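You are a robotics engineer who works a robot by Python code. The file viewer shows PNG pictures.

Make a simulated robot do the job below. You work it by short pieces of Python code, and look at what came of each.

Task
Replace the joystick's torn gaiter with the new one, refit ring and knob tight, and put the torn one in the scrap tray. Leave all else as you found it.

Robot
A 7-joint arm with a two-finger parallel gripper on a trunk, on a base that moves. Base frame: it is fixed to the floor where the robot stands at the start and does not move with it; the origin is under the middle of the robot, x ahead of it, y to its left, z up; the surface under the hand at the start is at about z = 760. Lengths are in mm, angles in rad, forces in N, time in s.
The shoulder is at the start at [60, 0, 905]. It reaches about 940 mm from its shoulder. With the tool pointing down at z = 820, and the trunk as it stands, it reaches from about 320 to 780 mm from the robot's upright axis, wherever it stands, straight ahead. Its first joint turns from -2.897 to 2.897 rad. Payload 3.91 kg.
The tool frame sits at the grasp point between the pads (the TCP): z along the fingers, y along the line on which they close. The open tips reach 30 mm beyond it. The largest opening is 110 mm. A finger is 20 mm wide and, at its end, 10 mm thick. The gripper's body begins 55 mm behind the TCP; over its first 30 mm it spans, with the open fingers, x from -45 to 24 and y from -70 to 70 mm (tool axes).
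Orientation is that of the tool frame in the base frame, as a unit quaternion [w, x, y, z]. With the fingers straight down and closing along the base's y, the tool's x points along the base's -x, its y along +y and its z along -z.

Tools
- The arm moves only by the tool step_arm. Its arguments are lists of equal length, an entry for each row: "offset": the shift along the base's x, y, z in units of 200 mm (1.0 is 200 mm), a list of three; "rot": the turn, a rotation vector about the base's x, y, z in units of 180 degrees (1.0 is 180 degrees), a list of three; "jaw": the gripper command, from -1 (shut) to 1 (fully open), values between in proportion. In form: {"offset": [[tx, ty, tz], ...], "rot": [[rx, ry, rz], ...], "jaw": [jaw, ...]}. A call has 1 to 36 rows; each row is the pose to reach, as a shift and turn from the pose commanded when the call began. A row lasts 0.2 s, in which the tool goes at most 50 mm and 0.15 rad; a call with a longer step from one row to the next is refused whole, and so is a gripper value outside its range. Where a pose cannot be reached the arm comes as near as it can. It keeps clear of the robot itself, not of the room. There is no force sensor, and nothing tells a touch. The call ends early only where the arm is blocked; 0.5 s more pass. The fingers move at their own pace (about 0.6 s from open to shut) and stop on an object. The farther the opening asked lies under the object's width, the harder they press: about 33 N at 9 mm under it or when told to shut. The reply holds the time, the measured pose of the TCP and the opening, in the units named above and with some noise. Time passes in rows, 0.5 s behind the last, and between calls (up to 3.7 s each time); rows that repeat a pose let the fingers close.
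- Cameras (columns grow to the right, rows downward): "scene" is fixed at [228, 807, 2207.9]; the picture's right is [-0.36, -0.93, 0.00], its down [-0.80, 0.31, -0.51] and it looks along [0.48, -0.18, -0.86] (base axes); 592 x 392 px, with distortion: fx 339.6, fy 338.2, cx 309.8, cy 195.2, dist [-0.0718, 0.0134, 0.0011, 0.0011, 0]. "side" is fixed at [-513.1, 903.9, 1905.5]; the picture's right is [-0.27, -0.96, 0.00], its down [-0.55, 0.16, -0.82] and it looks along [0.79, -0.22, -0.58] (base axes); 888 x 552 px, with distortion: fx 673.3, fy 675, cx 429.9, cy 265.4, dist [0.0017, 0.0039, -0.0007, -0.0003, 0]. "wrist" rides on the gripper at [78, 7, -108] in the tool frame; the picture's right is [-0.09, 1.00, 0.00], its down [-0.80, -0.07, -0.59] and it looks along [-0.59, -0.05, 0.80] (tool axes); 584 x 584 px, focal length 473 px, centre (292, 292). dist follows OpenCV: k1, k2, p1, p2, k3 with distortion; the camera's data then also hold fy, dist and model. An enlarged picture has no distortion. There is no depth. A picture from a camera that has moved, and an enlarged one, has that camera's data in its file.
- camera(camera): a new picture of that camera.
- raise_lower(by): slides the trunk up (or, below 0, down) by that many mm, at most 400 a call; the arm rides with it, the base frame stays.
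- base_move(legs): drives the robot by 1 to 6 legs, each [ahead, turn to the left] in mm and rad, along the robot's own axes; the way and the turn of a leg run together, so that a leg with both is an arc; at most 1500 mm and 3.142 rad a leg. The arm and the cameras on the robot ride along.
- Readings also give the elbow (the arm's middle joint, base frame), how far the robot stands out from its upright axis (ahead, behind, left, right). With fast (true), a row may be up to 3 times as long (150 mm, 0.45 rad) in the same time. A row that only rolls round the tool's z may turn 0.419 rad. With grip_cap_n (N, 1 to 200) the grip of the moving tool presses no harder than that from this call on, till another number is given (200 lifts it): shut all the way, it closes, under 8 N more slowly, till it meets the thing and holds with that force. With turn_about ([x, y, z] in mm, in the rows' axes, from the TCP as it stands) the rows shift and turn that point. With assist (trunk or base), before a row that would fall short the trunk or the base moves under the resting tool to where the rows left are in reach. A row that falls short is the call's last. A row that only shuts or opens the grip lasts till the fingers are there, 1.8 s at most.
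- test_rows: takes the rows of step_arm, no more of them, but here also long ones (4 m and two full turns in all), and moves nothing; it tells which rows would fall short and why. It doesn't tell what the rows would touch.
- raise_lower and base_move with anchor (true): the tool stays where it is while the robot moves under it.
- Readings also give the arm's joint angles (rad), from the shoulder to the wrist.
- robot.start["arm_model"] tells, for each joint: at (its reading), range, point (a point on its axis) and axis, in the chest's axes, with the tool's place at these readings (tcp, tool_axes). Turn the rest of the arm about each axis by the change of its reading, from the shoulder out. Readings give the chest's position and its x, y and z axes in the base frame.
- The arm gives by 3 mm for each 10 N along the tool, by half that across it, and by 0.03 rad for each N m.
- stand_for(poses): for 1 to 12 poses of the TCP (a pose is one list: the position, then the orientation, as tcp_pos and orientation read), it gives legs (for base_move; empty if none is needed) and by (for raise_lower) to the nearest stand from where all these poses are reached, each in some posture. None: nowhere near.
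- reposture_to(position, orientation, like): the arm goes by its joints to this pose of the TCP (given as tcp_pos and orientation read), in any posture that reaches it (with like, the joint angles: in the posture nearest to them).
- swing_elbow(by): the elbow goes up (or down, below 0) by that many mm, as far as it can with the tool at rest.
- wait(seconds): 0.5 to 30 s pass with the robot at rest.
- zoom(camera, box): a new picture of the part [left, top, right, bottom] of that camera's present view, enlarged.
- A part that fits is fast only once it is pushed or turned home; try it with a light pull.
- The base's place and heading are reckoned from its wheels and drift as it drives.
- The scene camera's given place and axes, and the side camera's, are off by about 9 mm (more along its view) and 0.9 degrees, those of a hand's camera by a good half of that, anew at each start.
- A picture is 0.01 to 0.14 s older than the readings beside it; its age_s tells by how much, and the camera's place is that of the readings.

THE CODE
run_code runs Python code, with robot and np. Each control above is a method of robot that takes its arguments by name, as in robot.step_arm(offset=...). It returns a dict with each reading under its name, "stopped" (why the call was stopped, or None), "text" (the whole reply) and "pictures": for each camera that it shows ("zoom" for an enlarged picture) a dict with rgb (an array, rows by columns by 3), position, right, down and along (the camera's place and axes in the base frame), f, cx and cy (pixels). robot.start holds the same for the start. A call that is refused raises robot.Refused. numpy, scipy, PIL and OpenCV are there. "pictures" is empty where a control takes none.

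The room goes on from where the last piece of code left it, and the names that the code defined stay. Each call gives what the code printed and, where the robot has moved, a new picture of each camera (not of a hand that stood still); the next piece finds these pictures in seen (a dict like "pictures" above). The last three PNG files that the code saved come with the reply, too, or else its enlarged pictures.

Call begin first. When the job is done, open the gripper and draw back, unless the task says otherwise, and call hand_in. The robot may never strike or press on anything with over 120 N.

Request:
begin()

```text
The code runs in /workdir/runs/start0.
clock: 0.0
tcp_pos: [407.6, -49.9, 1066.0]
orientation: [0.0, 0.001, 1.0, 0.0]
grip_width: 110.2
joint angles: [0.058, -0.098, -0.077, 1.819, -0.007, 1.421, -0.133]
elbow: [59.8, -4.5, 1288.1]
trunk travel left (down, up): [-350.0, 260.0]
robot x, y, heading: [1.7, -1.5, -0.004]
stands out: [454.0, 251.0, 258.0, 258.0]
chest position: [0.6, -0.6, 906.0]
chest axes: [[1.0, 0.0, 0.0], [0.0, 1.0, -0.0001], [0.0, 0.0001, 1.0]]
at 0 s; pictures: scene, wrist, side
```

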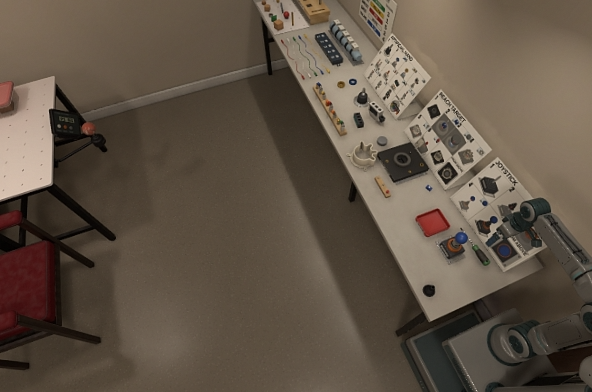

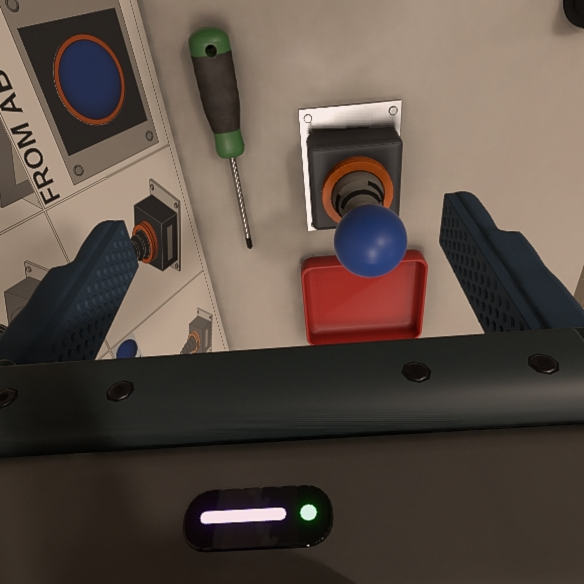

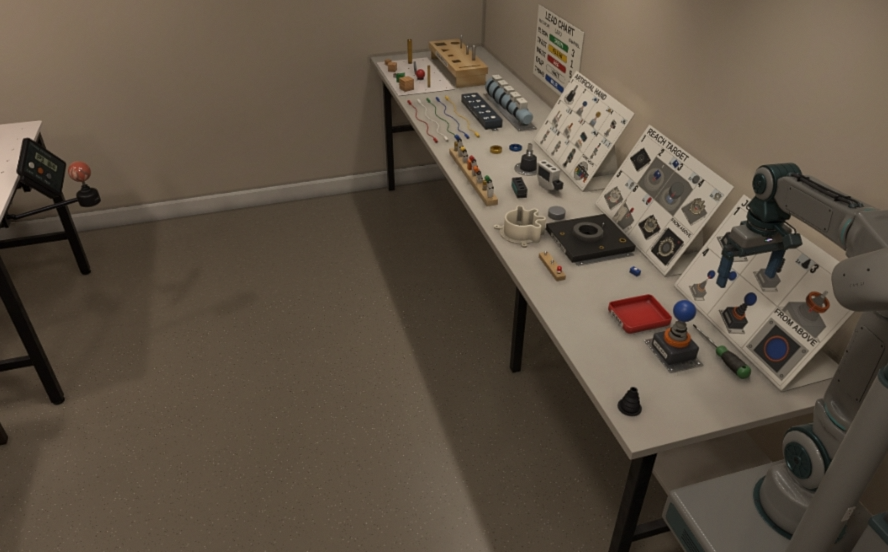

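```python
import json
from PIL import Image
print({k:v for k,v in robot.start.items() if k not in('pictures',)})
for k,p in robot.start['pictures'].items():
    print(k,{a:b for a,b in p.items() if a!='rgb'})
def sv(name,rgb): Image.fromarray(np.asarray(rgb).astype(np.uint8)).save(name)
r=robot.zoom(camera='side',box=[600,260,780,440]); sv('a.png',r['pictures']['zoom']['rgb']);print({a:b for a,b in r['pictures']['zoom'].items() if a!='rgb'})
r=robot.zoom(camera='side',box=[670,190,870,390]); sv('b.png',r['pictures']['zoom']['rgb'])
r=robot.zoom(camera='scene',box=[440,150,560,280]); sv('c.png',r['pictures']['zoom']['rgb'])
```

```text
{'stopped': None, 'text': 'clock: 0.0\ntcp_pos: [407.6, -49.9, 1066.0]\norientation: [0.0, 0.001, 1.0, 0.0]\ngrip_width: 110.2\njoint angles: [0.058, -0.098, -0.077, 1.819, -0.007, 1.421, -0.133]\nelbow: [59.8, -4.5, 1288.1]\ntrunk travel left (down, up): [-350.0, 260.0]\nrobot x, y, heading: [1.7, -1.5, -0.004]\nstands out: [454.0, 251.0, 258.0, 258.0]\nchest position: [0.6, -0.6, 906.0]\nchest axes: [[1.0, 0.0, 0.0], [0.0, 1.0, -0.0001], [0.0, 0.0001, 1.0]]', 'clock': 0.0, 'tcp_pos': [407.6, -49.9, 1066.0], 'orientation': [0.0, 0.001, 1.0, 0.0], 'grip_width': 110.2, 'joint angles': [0.058, -0.098, -0.077, 1.819, -0.007, 1.421, -0.133], 'elbow': [59.8, -4.5, 1288.1], 'trunk travel left (down, up)': [-350.0, 260.0], 'robot x, y, heading': [1.7, -1.5, -0.004], 'stands out': [454.0, 251.0, 258.0, 258.0], 'chest position': [0.6, -0.6, 906.0], 'chest axes': [[1.0, 0.0, 0.0], [0.0, 1.0, -0.0001], [0.0, 0.0001, 1.0]], 'arm_model': {'at': [0.05794, -0.09774, -0.07697, 1.81828, -0.00768, 1.42087, -0.13352], 'range': [[-2.86234, 2.86234], [-1.46608, 2.05949], [-2.56563, 2.56563], [0.03491, 2.56563], [-2.86234, 2.86234], [-2.00713, 2.00713], [-3.00197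, 3.00197]], 'point': [[60.0, 0.0, -159.9], [60.0, -0.1, 0.1], [48.9, 0.6, 113.5], [60.2, -3.0, 381.9], [175.5, -18.8, 402.6], [408.8, -50.1, 367.0], [408.8, -50.1, 297.0]], 'axis': [[0.0, 0.0001, -1.0], [0.058, 0.9983, 0.0001], [-0.0975, 0.0056, 0.9952], [0.1341, 0.9909, 0.0076], [0.98, -0.1315, -0.1495], [0.133, 0.9911, 0.0], [-0.0001, 0.0, -1.0]], 'slides': [False, False, False, False, False, False, False], 'tcp': [408.8, -50.1, 162.0], 'tool_axes': [[-1.0, -0.0001, 0.0001], [-0.0001, 1.0, 0.0], [-0.0001, 0.0, -1.0]]}}
scene {'position': array([ 228. ,  807. , 2207.9]), 'right': array([-0.3583, -0.9336,  0.    ]), 'down': array([-0.8011,  0.3075, -0.5136]), 'along': array([ 0.4795, -0.184 , -0.858 ]), 'f': 339.6, 'cx': 309.8, 'cy': 195.2, 'fy': 338.2, 'dist': array([-0.0718,  0.0134,  0.0011,  0.0011,  0.    ]), 'model': 'radial', 'age_s': 0.035}
wrist {'position': array([ 331.6,  -42.8, 1174.9]), 'right': array([ 0.0875,  0.9961, -0.001 ]), 'down': array([ 0.8012, -0.0698,  0.5944]), 'along': array([ 0.5921, -0.0529, -0.8042]), 'f': 472.6, 'cx': 292.0, 'cy': 292.0, 'age_s': 0.037}
side {'position': array([-513.1,  903.9, 1905.5]), 'right': array([-0.2737, -0.9618,  0.    ]), 'down': array([-0.5549,  0.1579, -0.8168]), 'along': array([ 0.7856, -0.2235, -0.5769]), 'f': 673.3, 'cx': 429.9, 'cy': 265.4, 'fy': 675.0, 'dist': array([ 0.0017,  0.0039, -0.0007, -0.0003,  0.    ]), 'model': 'radial', 'age_s': 0.041}
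{'position': array([-513.1,  903.9, 1905.5]), 'right': array([-0.2737, -0.9618,  0.    ]), 'down': array([-0.5549,  0.1579, -0.8168]), 'along': array([ 0.7856, -0.2235, -0.5769]), 'f': 2059.3, 'cx': -351.5, 'cy': 16.3, 'age_s': 0.041}
at 0 s; pictures: a.png, b.png, c.png
```

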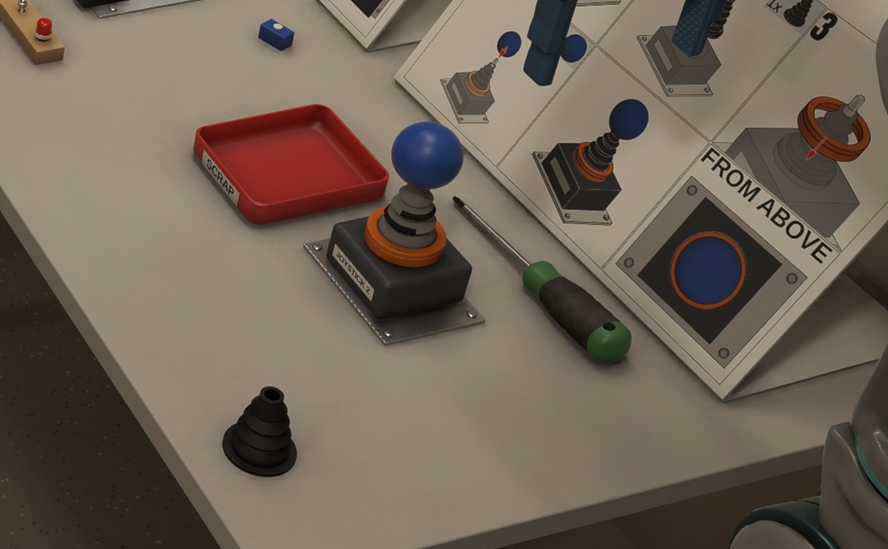

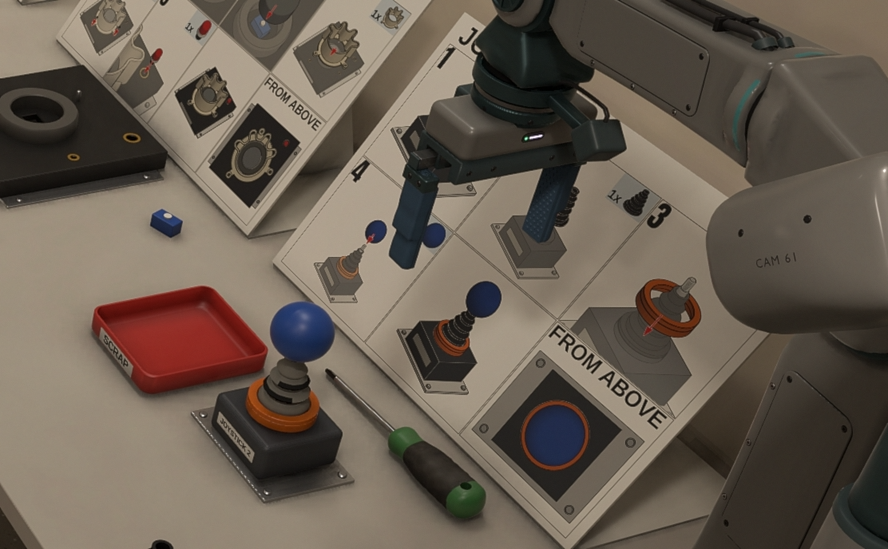

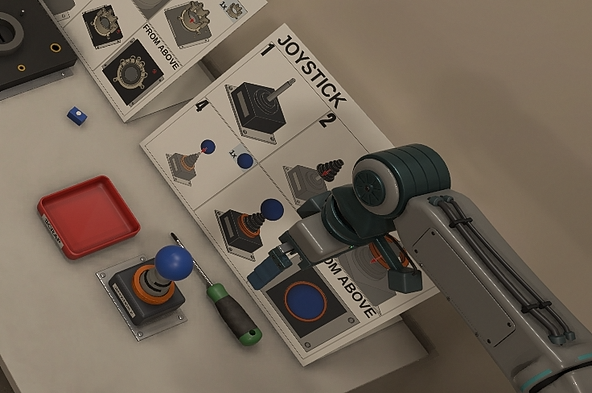

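```python
def zm(cam,box,name):
    r=robot.zoom(camera=cam,box=box); p=r['pictures']['zoom']; sv(name,p['rgb']); return p
p1=zm('side',[630,290,730,380],'a.png')
p2=zm('wrist',[280,90,440,290],'b.png')
p3=zm('scene',[460,160,530,215],'c.png')
```

```text
at 0 s; pictures: a.png, b.png, c.png
```

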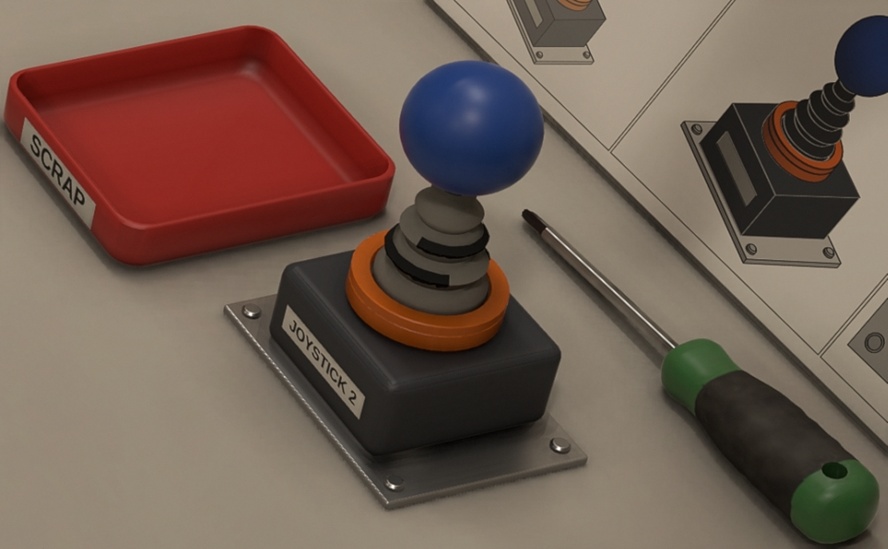

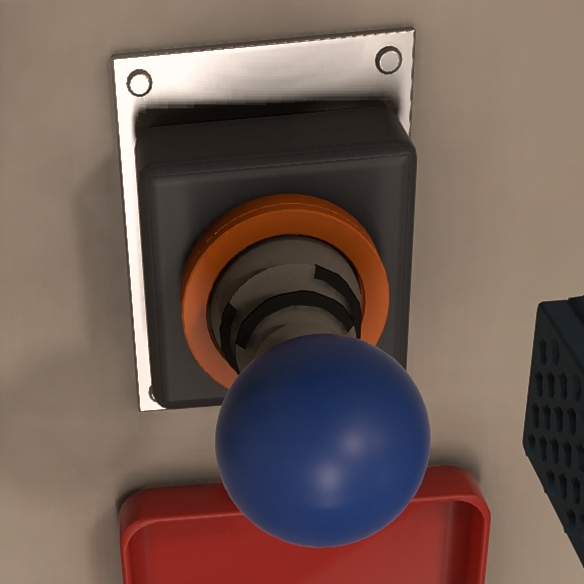

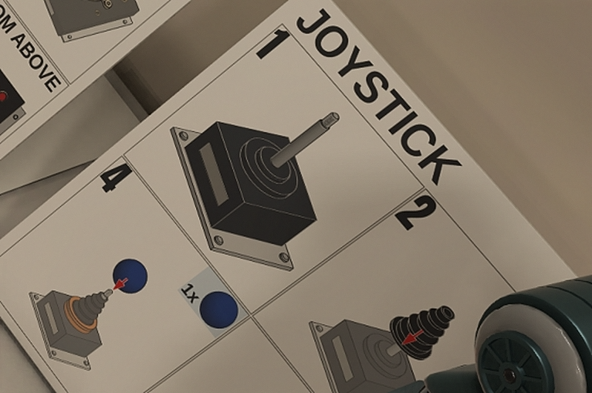

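```python
from scipy.spatial.transform import Rotation as Rot
import cv2
def ray(p,u,v):
    if p.get('dist') is not None and 'dist' in p:
        K=np.array([[p['f'],0,p['cx']],[0,p.get('fy',p['f']),p['cy']],[0,0,1]])
        x,y=cv2.undistortPoints(np.array([[[u,v]]],float),K,np.array(p['dist'],float))[0,0]
    else:
        x=(u-p['cx'])/p['f']; y=(v-p['cy'])/p.get('fy',p['f'])
    d=np.array(p['along'])+x*np.array(p['right'])+y*np.array(p['down'])
    return np.array(p['position'],float),d/np.linalg.norm(d)
def tri(*rs):
    A=np.zeros((3,3));b=np.zeros(3)
    for o,d in rs:
        M=np.eye(3)-np.outer(d,d);A+=M;b+=M@o
    X=np.linalg.solve(A,b)
    return X,[round(float(np.linalg.norm(np.cross(X-o,d))),1) for o,d in rs]
def onz(p,u,v,z):
    o,d=ray(p,u,v); return o+d*(z-o[2])/d[2]
def proj(p,X):
    d=np.array(X,float)-p['position']; z=d@p['along']
    return np.array([p['cx']+p['f']*(d@p['right'])/z,p['cy']+p.get('fy',p['f'])*(d@p['down'])/z])
np.set_printoptions(precision=1,suppress=True)
print('ball',tri(ray(p1,472,128),ray(p2,323,440)))
print('screw near-left',tri(ray(p1,395,483),ray(p2,389,60)))
print('screw near-right',tri(ray(p1,561,444),ray(p2,139,82)))
print(p2['f'])
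S=robot.start['pictures']['side']
print('new gaiter',onz(S,629,408,762))
print('tray',onz(S,640,314,765))
print('ring',tri(ray(p1,428,280),ray(p2,286,305)))
```

```text
ball (array([495.9,  -4. , 909.4]), [5.0, 5.0])
screw near-left (array([449.4,  29.9, 779.6]), [1.9, 1.9])
screw near-right (array([446.8, -40.1, 785.4]), [1.0, 1.0])
1379.9
new gaiter [382.9 179.8 762. ]
tray [671.2 -15.1 765. ]
ring (array([497.4,  -4. , 833.1]), [3.9, 3.9])
at 0 s; pictures: none, as the robot has not moved
```

```python
def q2R(q): return Rot.from_quat([q[1],q[2],q[3],q[0]])
def R2q(R):
    q=R.as_quat(); return [float(q[3]),float(q[0]),float(q[1]),float(q[2])]
DOWN=Rot.from_matrix(np.array([[-1,0,0],[0,1,0],[0,0,-1]]).T)
def Rz(a): return Rot.from_rotvec([0,0,a])
class St: pass
st=St(); st.pos=np.array([407.6,-49.9,1066.0]); st.R=DOWN; st.jaw=1.0; st.last=robot.start
def J(w): return float(np.clip(w/55.0-1,-1,1))
def show(r):
    R=q2R(r['orientation']); e=(R*st.R.inv()).as_rotvec()
    print('t',r['clock'],'pos',r['tcp_pos'],'err',np.round(np.array(r['tcp_pos'])-st.pos,1).tolist(),'rerr',np.round(e,3).tolist(),'w',r['grip_width'],'j',np.round(r['joint angles'],2).tolist(),'STOP' if r['stopped'] else '',r['stopped'] or '')
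def rows(poses,quiet=False,**kw):
    # poses: list of (pos,R,jaw), absolute
    r=None
    for i in range(0,len(poses),36):
        ch=poses[i:i+36]
        off=[((np.array(p)-st.pos)/200).tolist() for p,R,j in ch]
        rot=[((R*st.R.inv()).as_rotvec()/np.pi).tolist() for p,R,j in ch]
        r=robot.step_arm(offset=off,rot=rot,jaw=[float(j) for p,R,j in ch],**kw)
        st.pos=np.array(ch[-1][0],float); st.R=ch[-1][1]; st.jaw=ch[-1][2]; st.last=r
        if r['stopped']:
            show(r); print(r['text']); raise RuntimeError('stopped')
    if not quiet: show(r)
    return r
def goto(pos=None,R=None,jaw=None,v=35,w=0.13,hold=1,quiet=False,**kw):
    pos=st.pos.copy() if pos is None else np.array(pos,float)
    R=st.R if R is None else R
    jaw=st.jaw if jaw is None else jaw
    rv=(R*st.R.inv()).as_rotvec()
    n=max(1,int(np.ceil(max(np.linalg.norm(pos-st.pos)/v,np.linalg.norm(rv)/w))))
    ps=[(st.pos+(pos-st.pos)*k/n,Rot.from_rotvec(rv*k/n)*st.R,jaw) for k in range(1,n+1)]
    ps+= [ps[-1]]*hold
    return rows(ps,quiet=quiet,**kw)
def cam(name='wrist'):
    r=robot.camera(camera=name); return r['pictures'][name]
r=goto([520,20,1130],Rz(-np.pi/2)*DOWN)
print(r['text']); print(r['pictures'].keys())
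```

```text
t 3.3 pos [521.2, 19.6, 1131.4] err [1.2, -0.4, 1.4] rerr [-0.003, -0.0, -0.0] w 110.2 j [-0.07, 0.21, -0.03, 1.27, 0.0, 1.66, 1.61]  
clock: 3.3
tcp_pos: [521.2, 19.6, 1131.4]
orientation: [0.001, 0.707, 0.707, -0.001]
grip_width: 110.2
joint angles: [-0.066, 0.211, -0.028, 1.271, 0.003, 1.66, 1.611]
elbow: [175.9, 8.0, 1271.2]
joints allow a turn about the tool's z of: [1.396, -4.712]
trunk travel left (down, up): [-350.0, 260.0]
robot x, y, heading: [1.7, -1.5, -0.004]
stands out: [592.0, 251.0, 258.0, 258.0]
chest position: [0.6, -0.6, 906.0]
chest axes: [[1.0, 0.0, -0.0001], [0.0, 1.0, -0.0001], [0.0001, 0.0001, 1.0]]
dict_keys([])
at 3 s; pictures: scene, wrist, side
```

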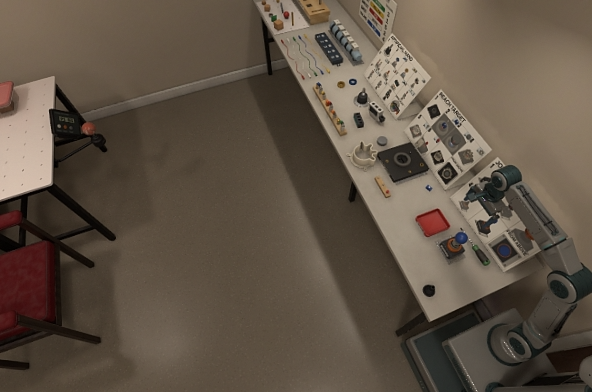

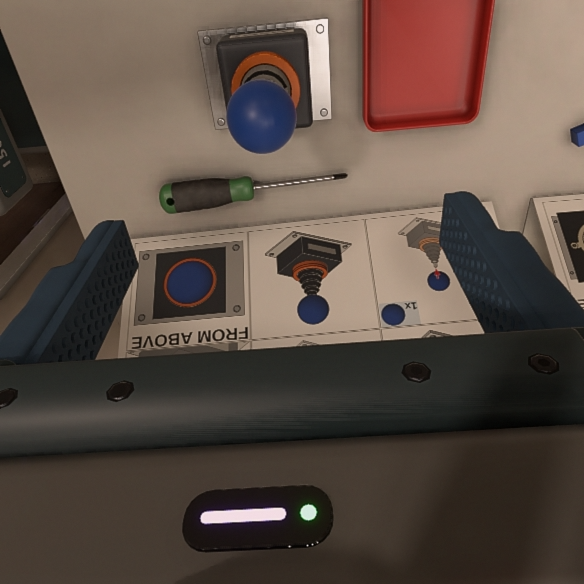

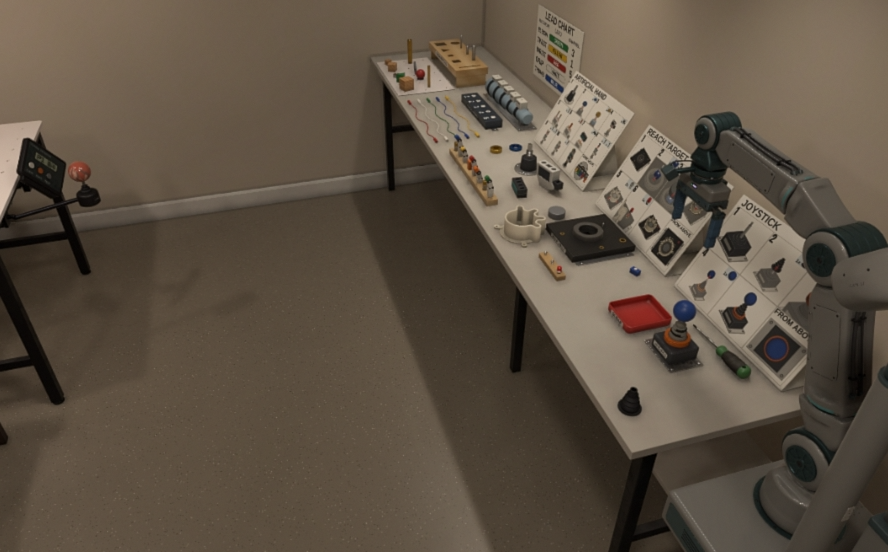

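```python
V={}
V['s0']=(robot.start['pictures']['wrist'],robot.start)
V['z0']=(p2,robot.start)
V['a']=(zm('wrist',[180,0,350,170],'a.png'),st.last)
zm('wrist',[360,200,480,330],'b.png')
goto([520,-90,1150],Rot.from_rotvec([-0.3,0,0])*Rz(-np.pi/2)*DOWN)
p=zm('wrist',[100,60,480,360],'c.png')
```

```text
t 4.8 pos [521.5, -91.3, 1150.9] err [1.5, -1.3, 0.9] rerr [-0.002, 0.002, 0.003] w 110.2 j [-0.02, 0.22, -0.11, 1.23, -0.28, 1.66, 1.45]
at 5 s; pictures: scene, wrist, side, a.png, b.png, c.png
```

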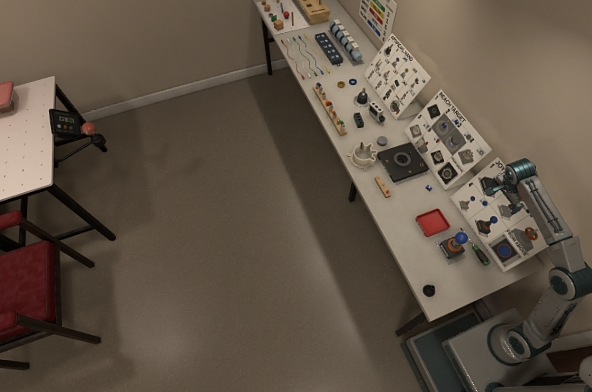

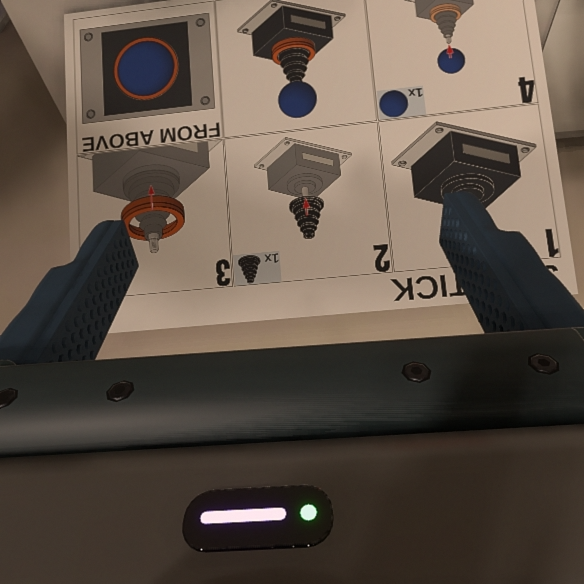

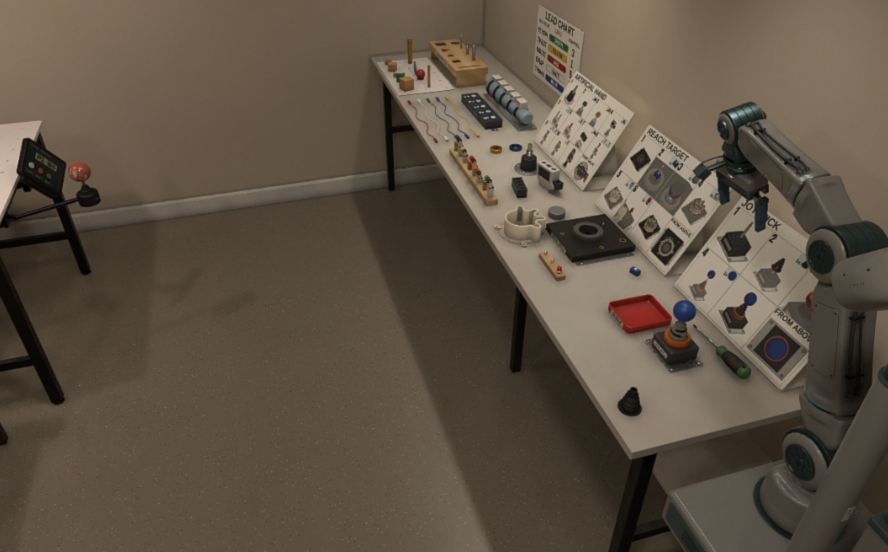

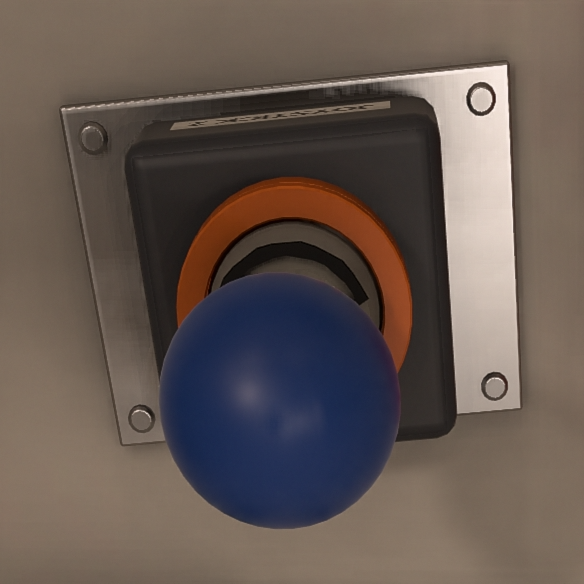

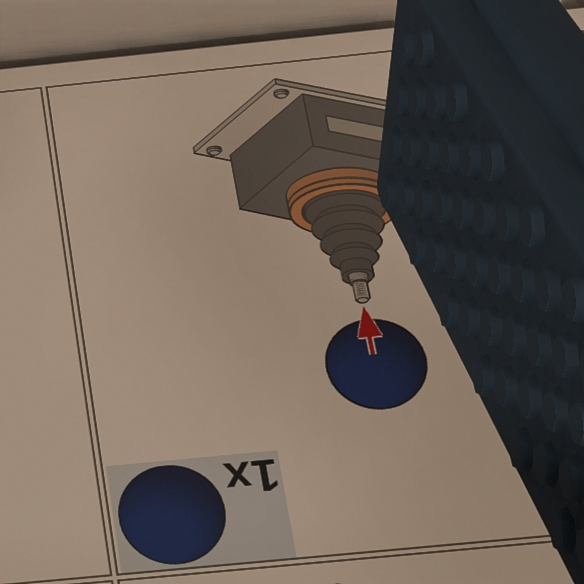

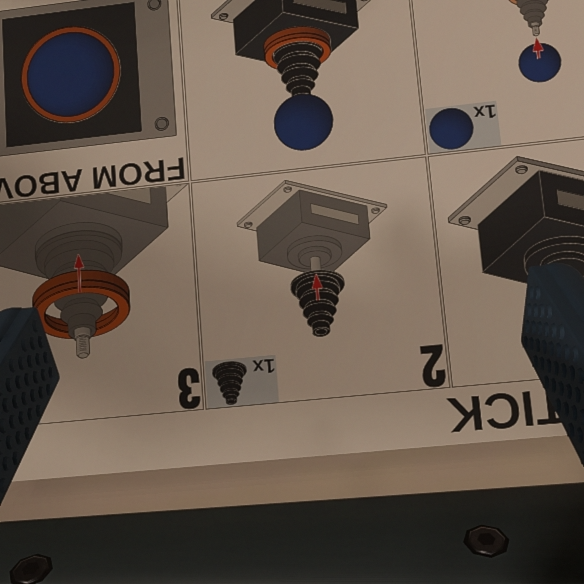

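```python
def zr(box,name):
    p=robot.zoom(camera='wrist',box=box)['pictures']['zoom']; sv(name,np.rot90(p['rgb'],2)); return p
zr([100,150,210,260],'a.png')
zr([250,135,360,245],'b.png')
goto([560,-90,1150],quiet=True)
p=cam(); 
zr([330,110,480,260],'c.png')
```

```text
at 6 s; pictures: scene, wrist, side, a.png, b.png, c.png
```

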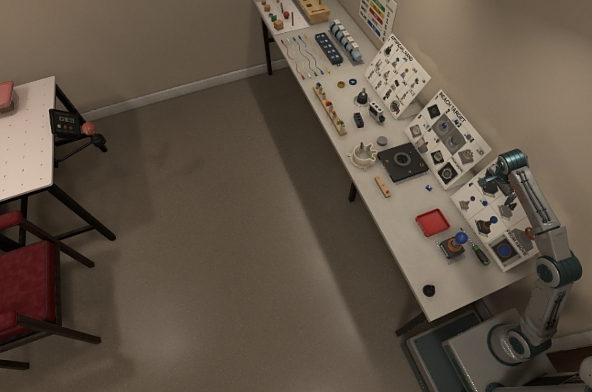

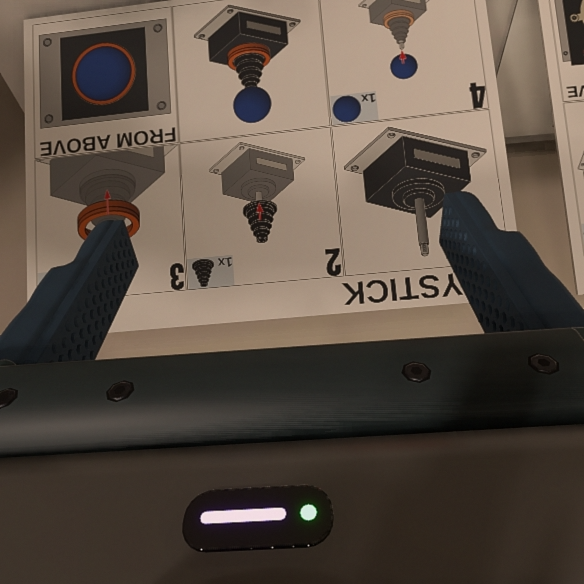

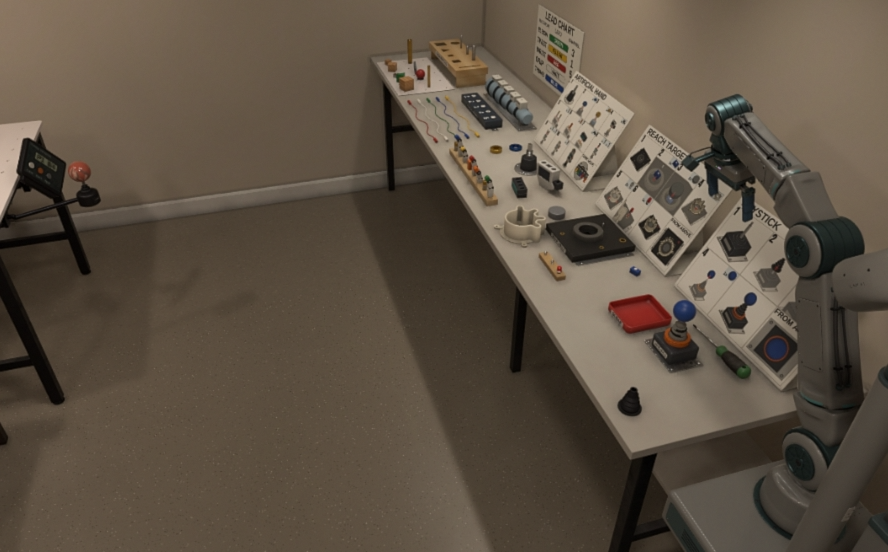

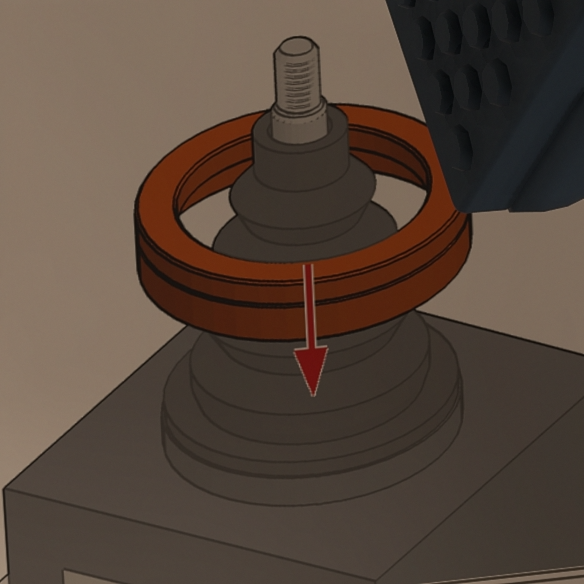

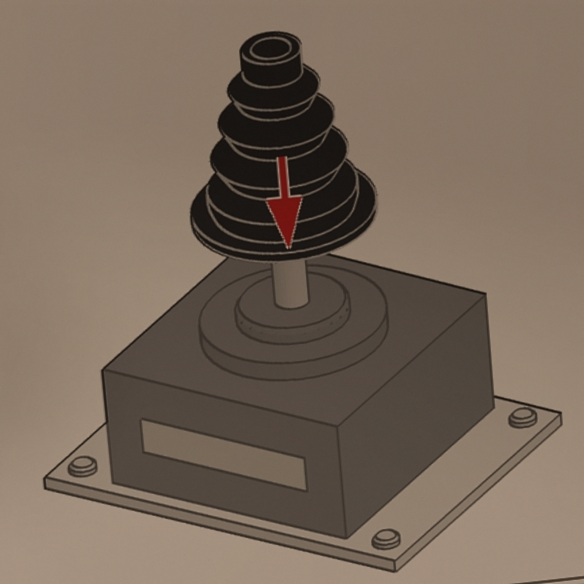

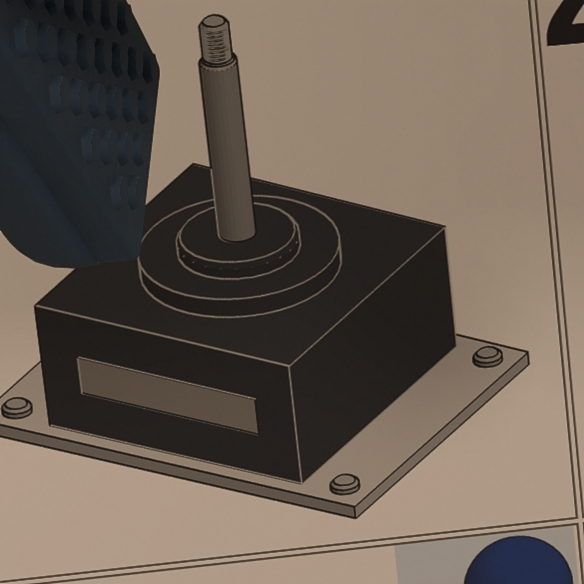

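```python
def zoom_at(X,half,name=None,base=None):
    p=base if base is not None else cam()
    u,v=proj(p,X); 
    l=int(np.clip(u-half,0,584-2*half)); t=int(np.clip(v-half,0,584-2*half))
    z=robot.zoom(camera='wrist',box=[l,t,l+2*half,t+2*half])['pictures']['zoom']
    if name: sv(name,z['rgb'])
    return z
C0=np.array([496,-4,830.])
def view(yaw,back,z,C=C0,tilt=0):
    R=Rz(yaw)*Rot.from_rotvec([0,-tilt,0])*DOWN
    f=Rz(yaw).apply([1,0,0])
    return goto([C[0]-f[0]*back,C[1]-f[1]*back,z],R,hold=3)
view(-np.pi/2,70,1010); V['b']=(zoom_at(C0,115,'a.png'),st.last)
view(0,70,1010); V['c']=(zoom_at(C0,115,'b.png'),st.last)
view(np.pi/2,60,1030); V['d']=(zoom_at(C0,115,'c.png'),st.last)
```

```text
t 7.7 pos [495.8, 66.5, 1011.9] err [-0.2, 0.5, 1.9] rerr [-0.003, -0.0, -0.001] w 110.2 j [-0.15, 0.15, 0.0, 1.7, -0.0, 1.3, 1.73]  
t 11.0 pos [426.6, -4.2, 1010.1] err [0.6, -0.2, 0.1] rerr [-0.002, 0.002, 0.0] w 110.2 j [-0.02, -0.04, -0.03, 1.92, 0.0, 1.26, -0.01]  
t 14.3 pos [496.7, -64.6, 1031.4] err [0.7, -0.6, 1.4] rerr [0.001, 0.004, 0.004] w 110.2 j [0.1, 0.15, -0.05, 1.64, 0.01, 1.36, -1.73]
at 14 s; pictures: scene, wrist, side, a.png, b.png, c.png
```

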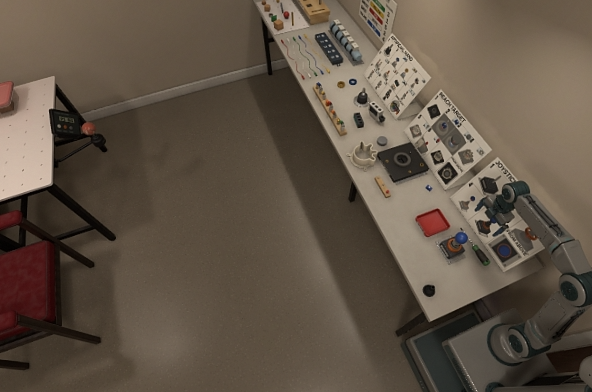

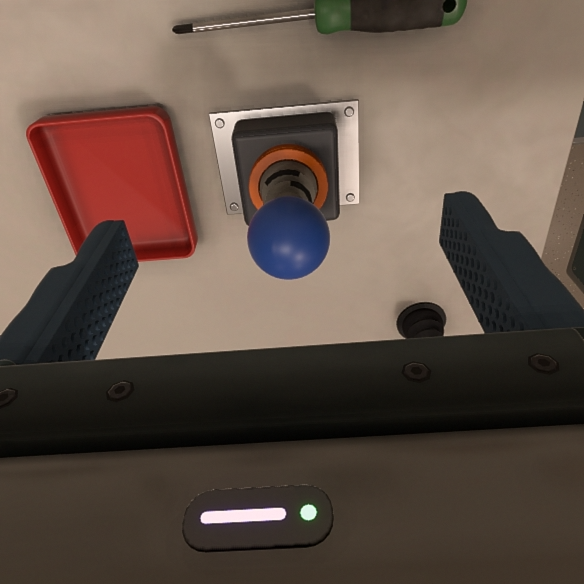

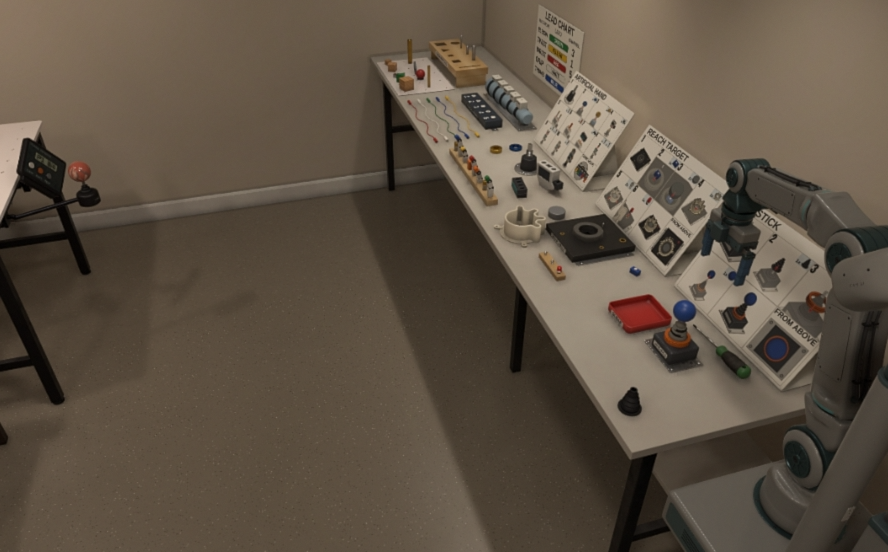

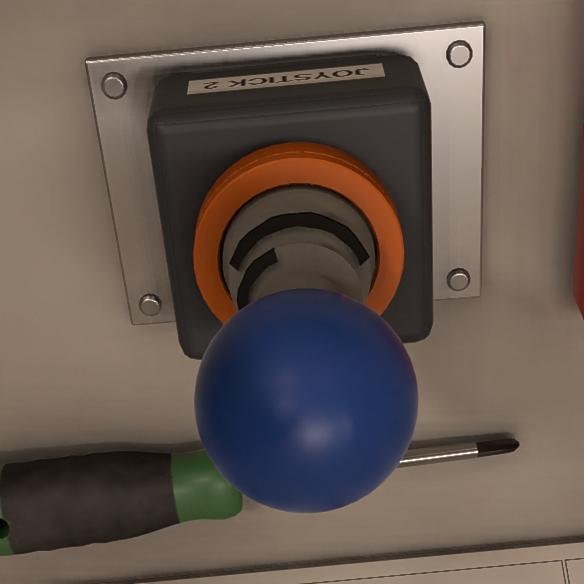

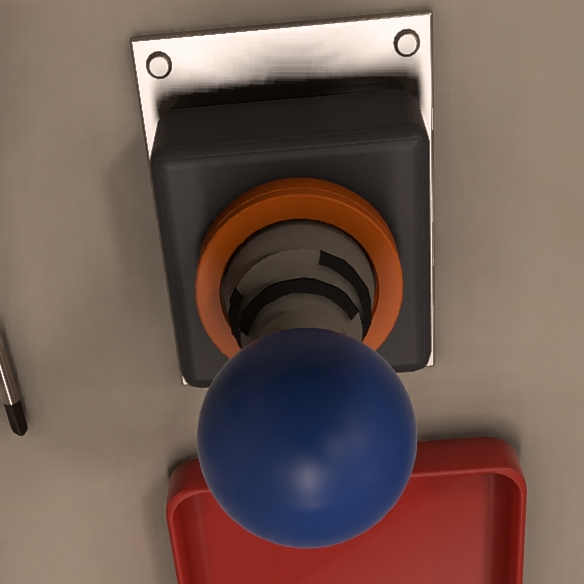

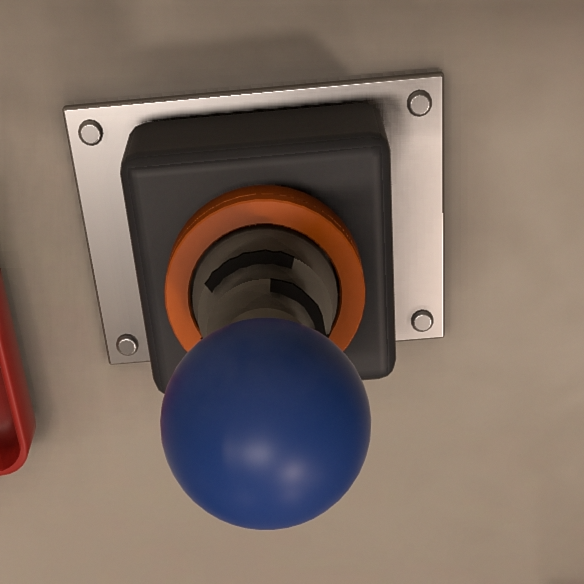

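```python
from scipy.optimize import least_squares
from scipy import ndimage as ndi
def camR(p): 
    M=np.array([p['right'],p['down'],p['along']]).T
    U,_,Vt=np.linalg.svd(M); return U@Vt
CAL=np.zeros(6)
def fix(p,c=None):
    c=CAL if c is None else c
    M=camR(p); q=dict(p)
    q['position']=np.array(p['position'])+M@c[:3]
    M2=M@Rot.from_rotvec(c[3:6]).as_matrix()
    q['right'],q['down'],q['along']=M2[:,0],M2[:,1],M2[:,2]
    return q
def blue_edge(p):
    a=p['rgb'].astype(float); m=(a[...,2]>a[...,0]*1.25+4)&(a[...,2]>a[...,1]*1.25)
    m=ndi.binary_fill_holes(ndi.binary_opening(m,iterations=2))
    l,n=ndi.label(m); k=np.argmax(ndi.sum(m,l,range(1,n+1)))+1; m=(l==k)
    c=max(cv2.findContours(m.astype(np.uint8),cv2.RETR_EXTERNAL,cv2.CHAIN_APPROX_NONE)[0],key=len)[:,0,:].astype(float)
    return c
def cone(p,pts):
    D=np.array([[(u-p['cx'])/p['f'],(v-p['cy'])/p['f'],1] for u,v in pts]); D/=np.linalg.norm(D,axis=1)[:,None]
    w=np.ones(len(D),bool)
    for it in range(5):
        a=np.linalg.lstsq(D[w],np.ones(w.sum()),rcond=None)[0]; ax=a/np.linalg.norm(a); ang=np.arccos(D@ax); al=np.median(ang[w]); res=(ang-al)*p['f']
        w=np.abs(res)<max(1.0,2*np.std(res[w]))
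    return (p['cx']+p['f']*ax[0]/ax[2],p['cy']+p['f']*ax[1]/ax[2]),al+0.5/p['f'],np.std(res[w])
OBS={'z0':dict(B=(139,82),A=(389,60),cB=(112,55),cA=(414,29)),
'c':dict(B=(159,65),A=(406,43),cB=(131,38),cA=(432,12),cC=(434,365),cD=(183,384)),
'b':dict(A=(114,86),C=(459,54),B=(150,305),D=(458,280),cA=(85,60),cC=(485,23),cB=(132,324),cD=(481,296)),
'a':dict(A=(93,138),C=(481,99),B=(141,419),D=(494,386),cA=(61,107),cC=(508,62),cB=(122,445),cD=(521,408)),
'd':dict(D=(90,132),B=(419,103),C=(127,345),A=(422,321),cD=(64,107),cB=(442,73),cC=(109,363),cA=(443,337))}
BALL={}
for k in OBS:
    c,al,s=cone(V[k][0],blue_edge(V[k][0])); OBS[k]['ball']=c; BALL[k]=al; print(k,np.round(c,1),round(al,4),round(s,2))
def bundle():
    names=sorted({n for o in OBS.values() for n in o})
    X0=np.array([tri(*[ray(V[k][0],*OBS[k][n]) for k in OBS if n in OBS[k]])[0] for n in names])
    ks=list(OBS)
    def res(x):
        c=x[:6]; rb=x[6]; X=x[7:7+3*len(names)].reshape(-1,3); E=x[7+3*len(names):].reshape(-1,6); out=[]
        for k,e in zip(ks,E):
            q=fix(V[k][0],c+e)
            for n,uv in OBS[k].items(): out+=list((proj(q,X[names.index(n)])-uv)/1.0)
            if k in BALL: out.append((np.arcsin(rb/np.linalg.norm(X[names.index('ball')]-q['position']))-BALL[k])*q['f']/0.7)
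            out+=list(e[:3]/0.3)+list(e[3:]/0.001)
        out+=list(c[:3]/4)+list(c[3:]/0.008)
        return np.array(out)
    s=least_squares(res,np.r_[np.zeros(6),22,X0.ravel(),np.zeros(6*len(ks))],x_scale='jac')
    cov=np.linalg.inv(s.jac.T@s.jac); sd=np.sqrt(np.diag(cov))
    print('cal',np.round(s.x[:6],4).tolist(),'sd',np.round(sd[:6],4).tolist(),'rb',s.x[6],'rms',np.sqrt(np.mean(s.fun**2)))
    P=dict(zip(names,s.x[7:7+3*len(names)].reshape(-1,3)))
    for i,n in enumerate(names): print(n,P[n],sd[7+3*i:10+3*i])
    return s.x[:6],P,s.x[6]
CAL,P,RB=bundle()
print(np.mean([P[n] for n in 'ABCD'],0))
```

```text
z0 [322.7 443. ] 0.0728 0.44
c [307.8 440.8] 0.0877 0.52
b [304.2 402.2] 0.0904 1.25
a [278.8 404.7] 0.0669 0.71
d [265.7 427.1] 0.0842 0.48
cal [1.5528, -3.2879, -2.492, 0.0047, 0.0045, -0.0006] sd [0.9354, 2.5577, 3.2794, 0.0026, 0.0035, 0.0046] rb 24.910306529930523 rms 0.47619515086340963
A [449.6  37.4 754.5] [0.5 0.5 4.6]
B [449.7 -36.4 754.5] [0.4 0.4 4.6]
C [553.3  37.8 754.2] [0.5 0.5 4.6]
D [553.5 -36.1 754.2] [0.5 0.5 4.6]
ball [501.4   1.  883.8] [0.3 0.3 4.2]
cA [442.   45.1 752.2] [0.5 0.5 4.6]
cB [442.1 -44.  751.9] [0.4 0.4 4.6]
cC [561.1  45.4 752. ] [0.6 0.6 4.6]
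cD [561.2 -43.7 752.1] [0.5 0.5 4.6]
[501.5   0.7 754.4]
at 14 s; pictures: none, as the robot has not moved
```

```python
C0=np.array([501.5,0.8,820.])
view(0,70,1030)
view(-np.pi/2,90,1030)
view(-np.pi/2,110,920,C=C0,tilt=0.7); V['e']=(zoom_at(C0,140,'a.png'),st.last)
print(st.last['elbow'])
```

```text
t 17.6 pos [425.3, -2.2, 1029.2] err [-0.7, 1.8, -0.8] rerr [0.004, -0.002, -0.002] w 110.2 j [-0.01, -0.05, -0.02, 1.88, 0.0, 1.31, -0.01]  
t 21.0 pos [497.5, 86.1, 1032.3] err [1.5, 0.1, 2.3] rerr [0.001, 0.004, -0.003] w 110.2 j [-0.16, 0.16, 0.04, 1.63, -0.0, 1.36, 1.77]  
t 22.9 pos [504.6, 111.1, 921.7] err [3.1, 0.3, 1.7] rerr [-0.002, 0.004, -0.005] w 110.2 j [-0.48, 0.43, 0.03, 1.71, -0.62, 1.43, 2.31]  
[230.8, 89.9, 1236.2]
at 23 s; pictures: scene, wrist, side, a.png
```

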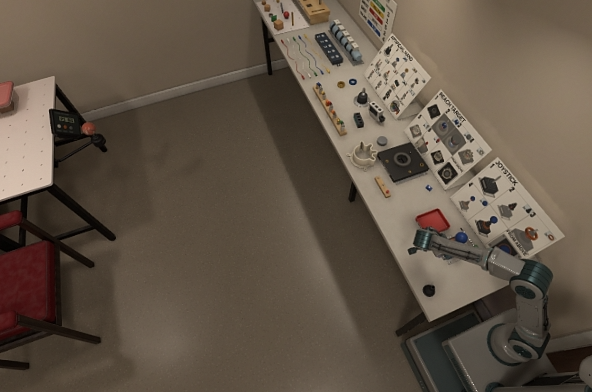

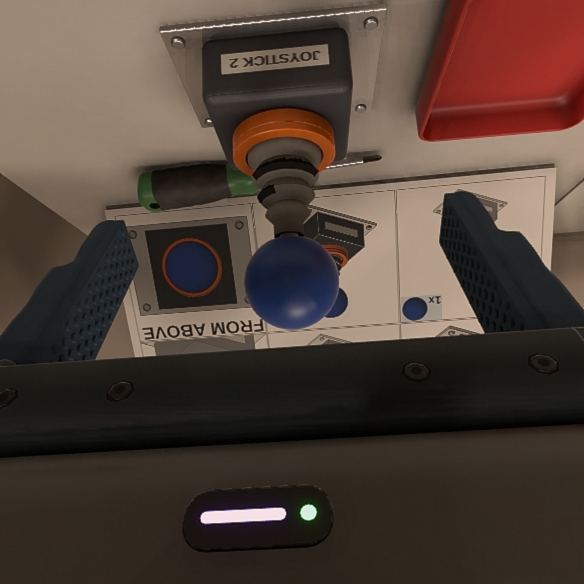

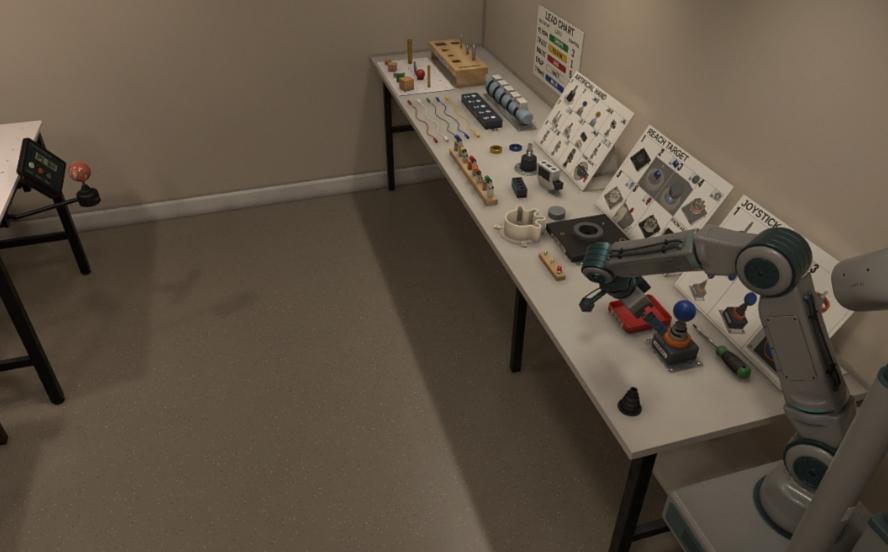

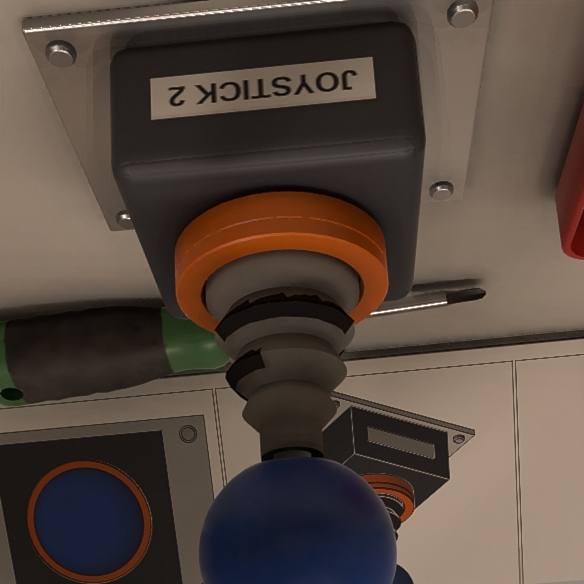

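```python
view(-np.pi/2,125,890,C=C0,tilt=0.85); V['f']=(zoom_at(C0+[0,0,15],160,'a.png'),st.last)
for i in range(4):
    r=robot.wait(seconds=0.5); show(r)
print(cam()['position'],cam()['position'],cam()['position'])
view(-np.pi/2,110,1000,C=C0,tilt=0.4)
view(-np.pi/2,-75,1040,C=C0,tilt=-0.35); V['g']=(zoom_at(C0,110,'b.png'),st.last)
```

```text
t 24.0 pos [503.3, 126.0, 890.1] err [1.8, 0.2, 0.1] rerr [-0.0, -0.001, -0.006] w 110.2 j [-0.55, 0.53, 0.01, 1.71, -0.7, 1.48, 2.42]  
t 24.5 pos [503.3, 126.0, 890.2] err [1.8, 0.2, 0.2] rerr [0.004, -0.002, -0.004] w 110.2 j [-0.55, 0.53, 0.01, 1.71, -0.69, 1.48, 2.42]  
t 25.0 pos [503.3, 126.0, 890.3] err [1.8, 0.2, 0.3] rerr [0.004, -0.002, -0.004] w 110.2 j [-0.55, 0.53, 0.01, 1.71, -0.69, 1.48, 2.42]  
t 25.5 pos [503.3, 126.0, 890.3] err [1.8, 0.2, 0.3] rerr [0.004, -0.002, -0.004] w 110.2 j [-0.55, 0.53, 0.01, 1.71, -0.69, 1.48, 2.42]  
t 26.1 pos [503.3, 126.0, 890.3] err [1.8, 0.2, 0.3] rerr [0.004, -0.002, -0.004] w 110.2 j [-0.55, 0.53, 0.01, 1.71, -0.69, 1.48, 2.42]  
[511.1 258.5 904.1] [511.1 258.5 904.1] [511.1 258.5 904.1]
t 27.5 pos [503.4, 109.0, 999.9] err [1.9, -1.8, -0.1] rerr [-0.001, -0.003, 0.001] w 110.2 j [-0.37, 0.27, 0.05, 1.62, -0.38, 1.43, 2.07]  
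t 29.4 pos [502.8, -76.5, 1040.8] err [1.3, -2.3, 0.8] rerr [0.001, -0.002, 0.004] w 110.2 j [0.2, 0.21, -0.15, 1.57, 0.36, 1.49, 1.17]
at 29 s; pictures: scene, wrist, side, a.png, b.png
```

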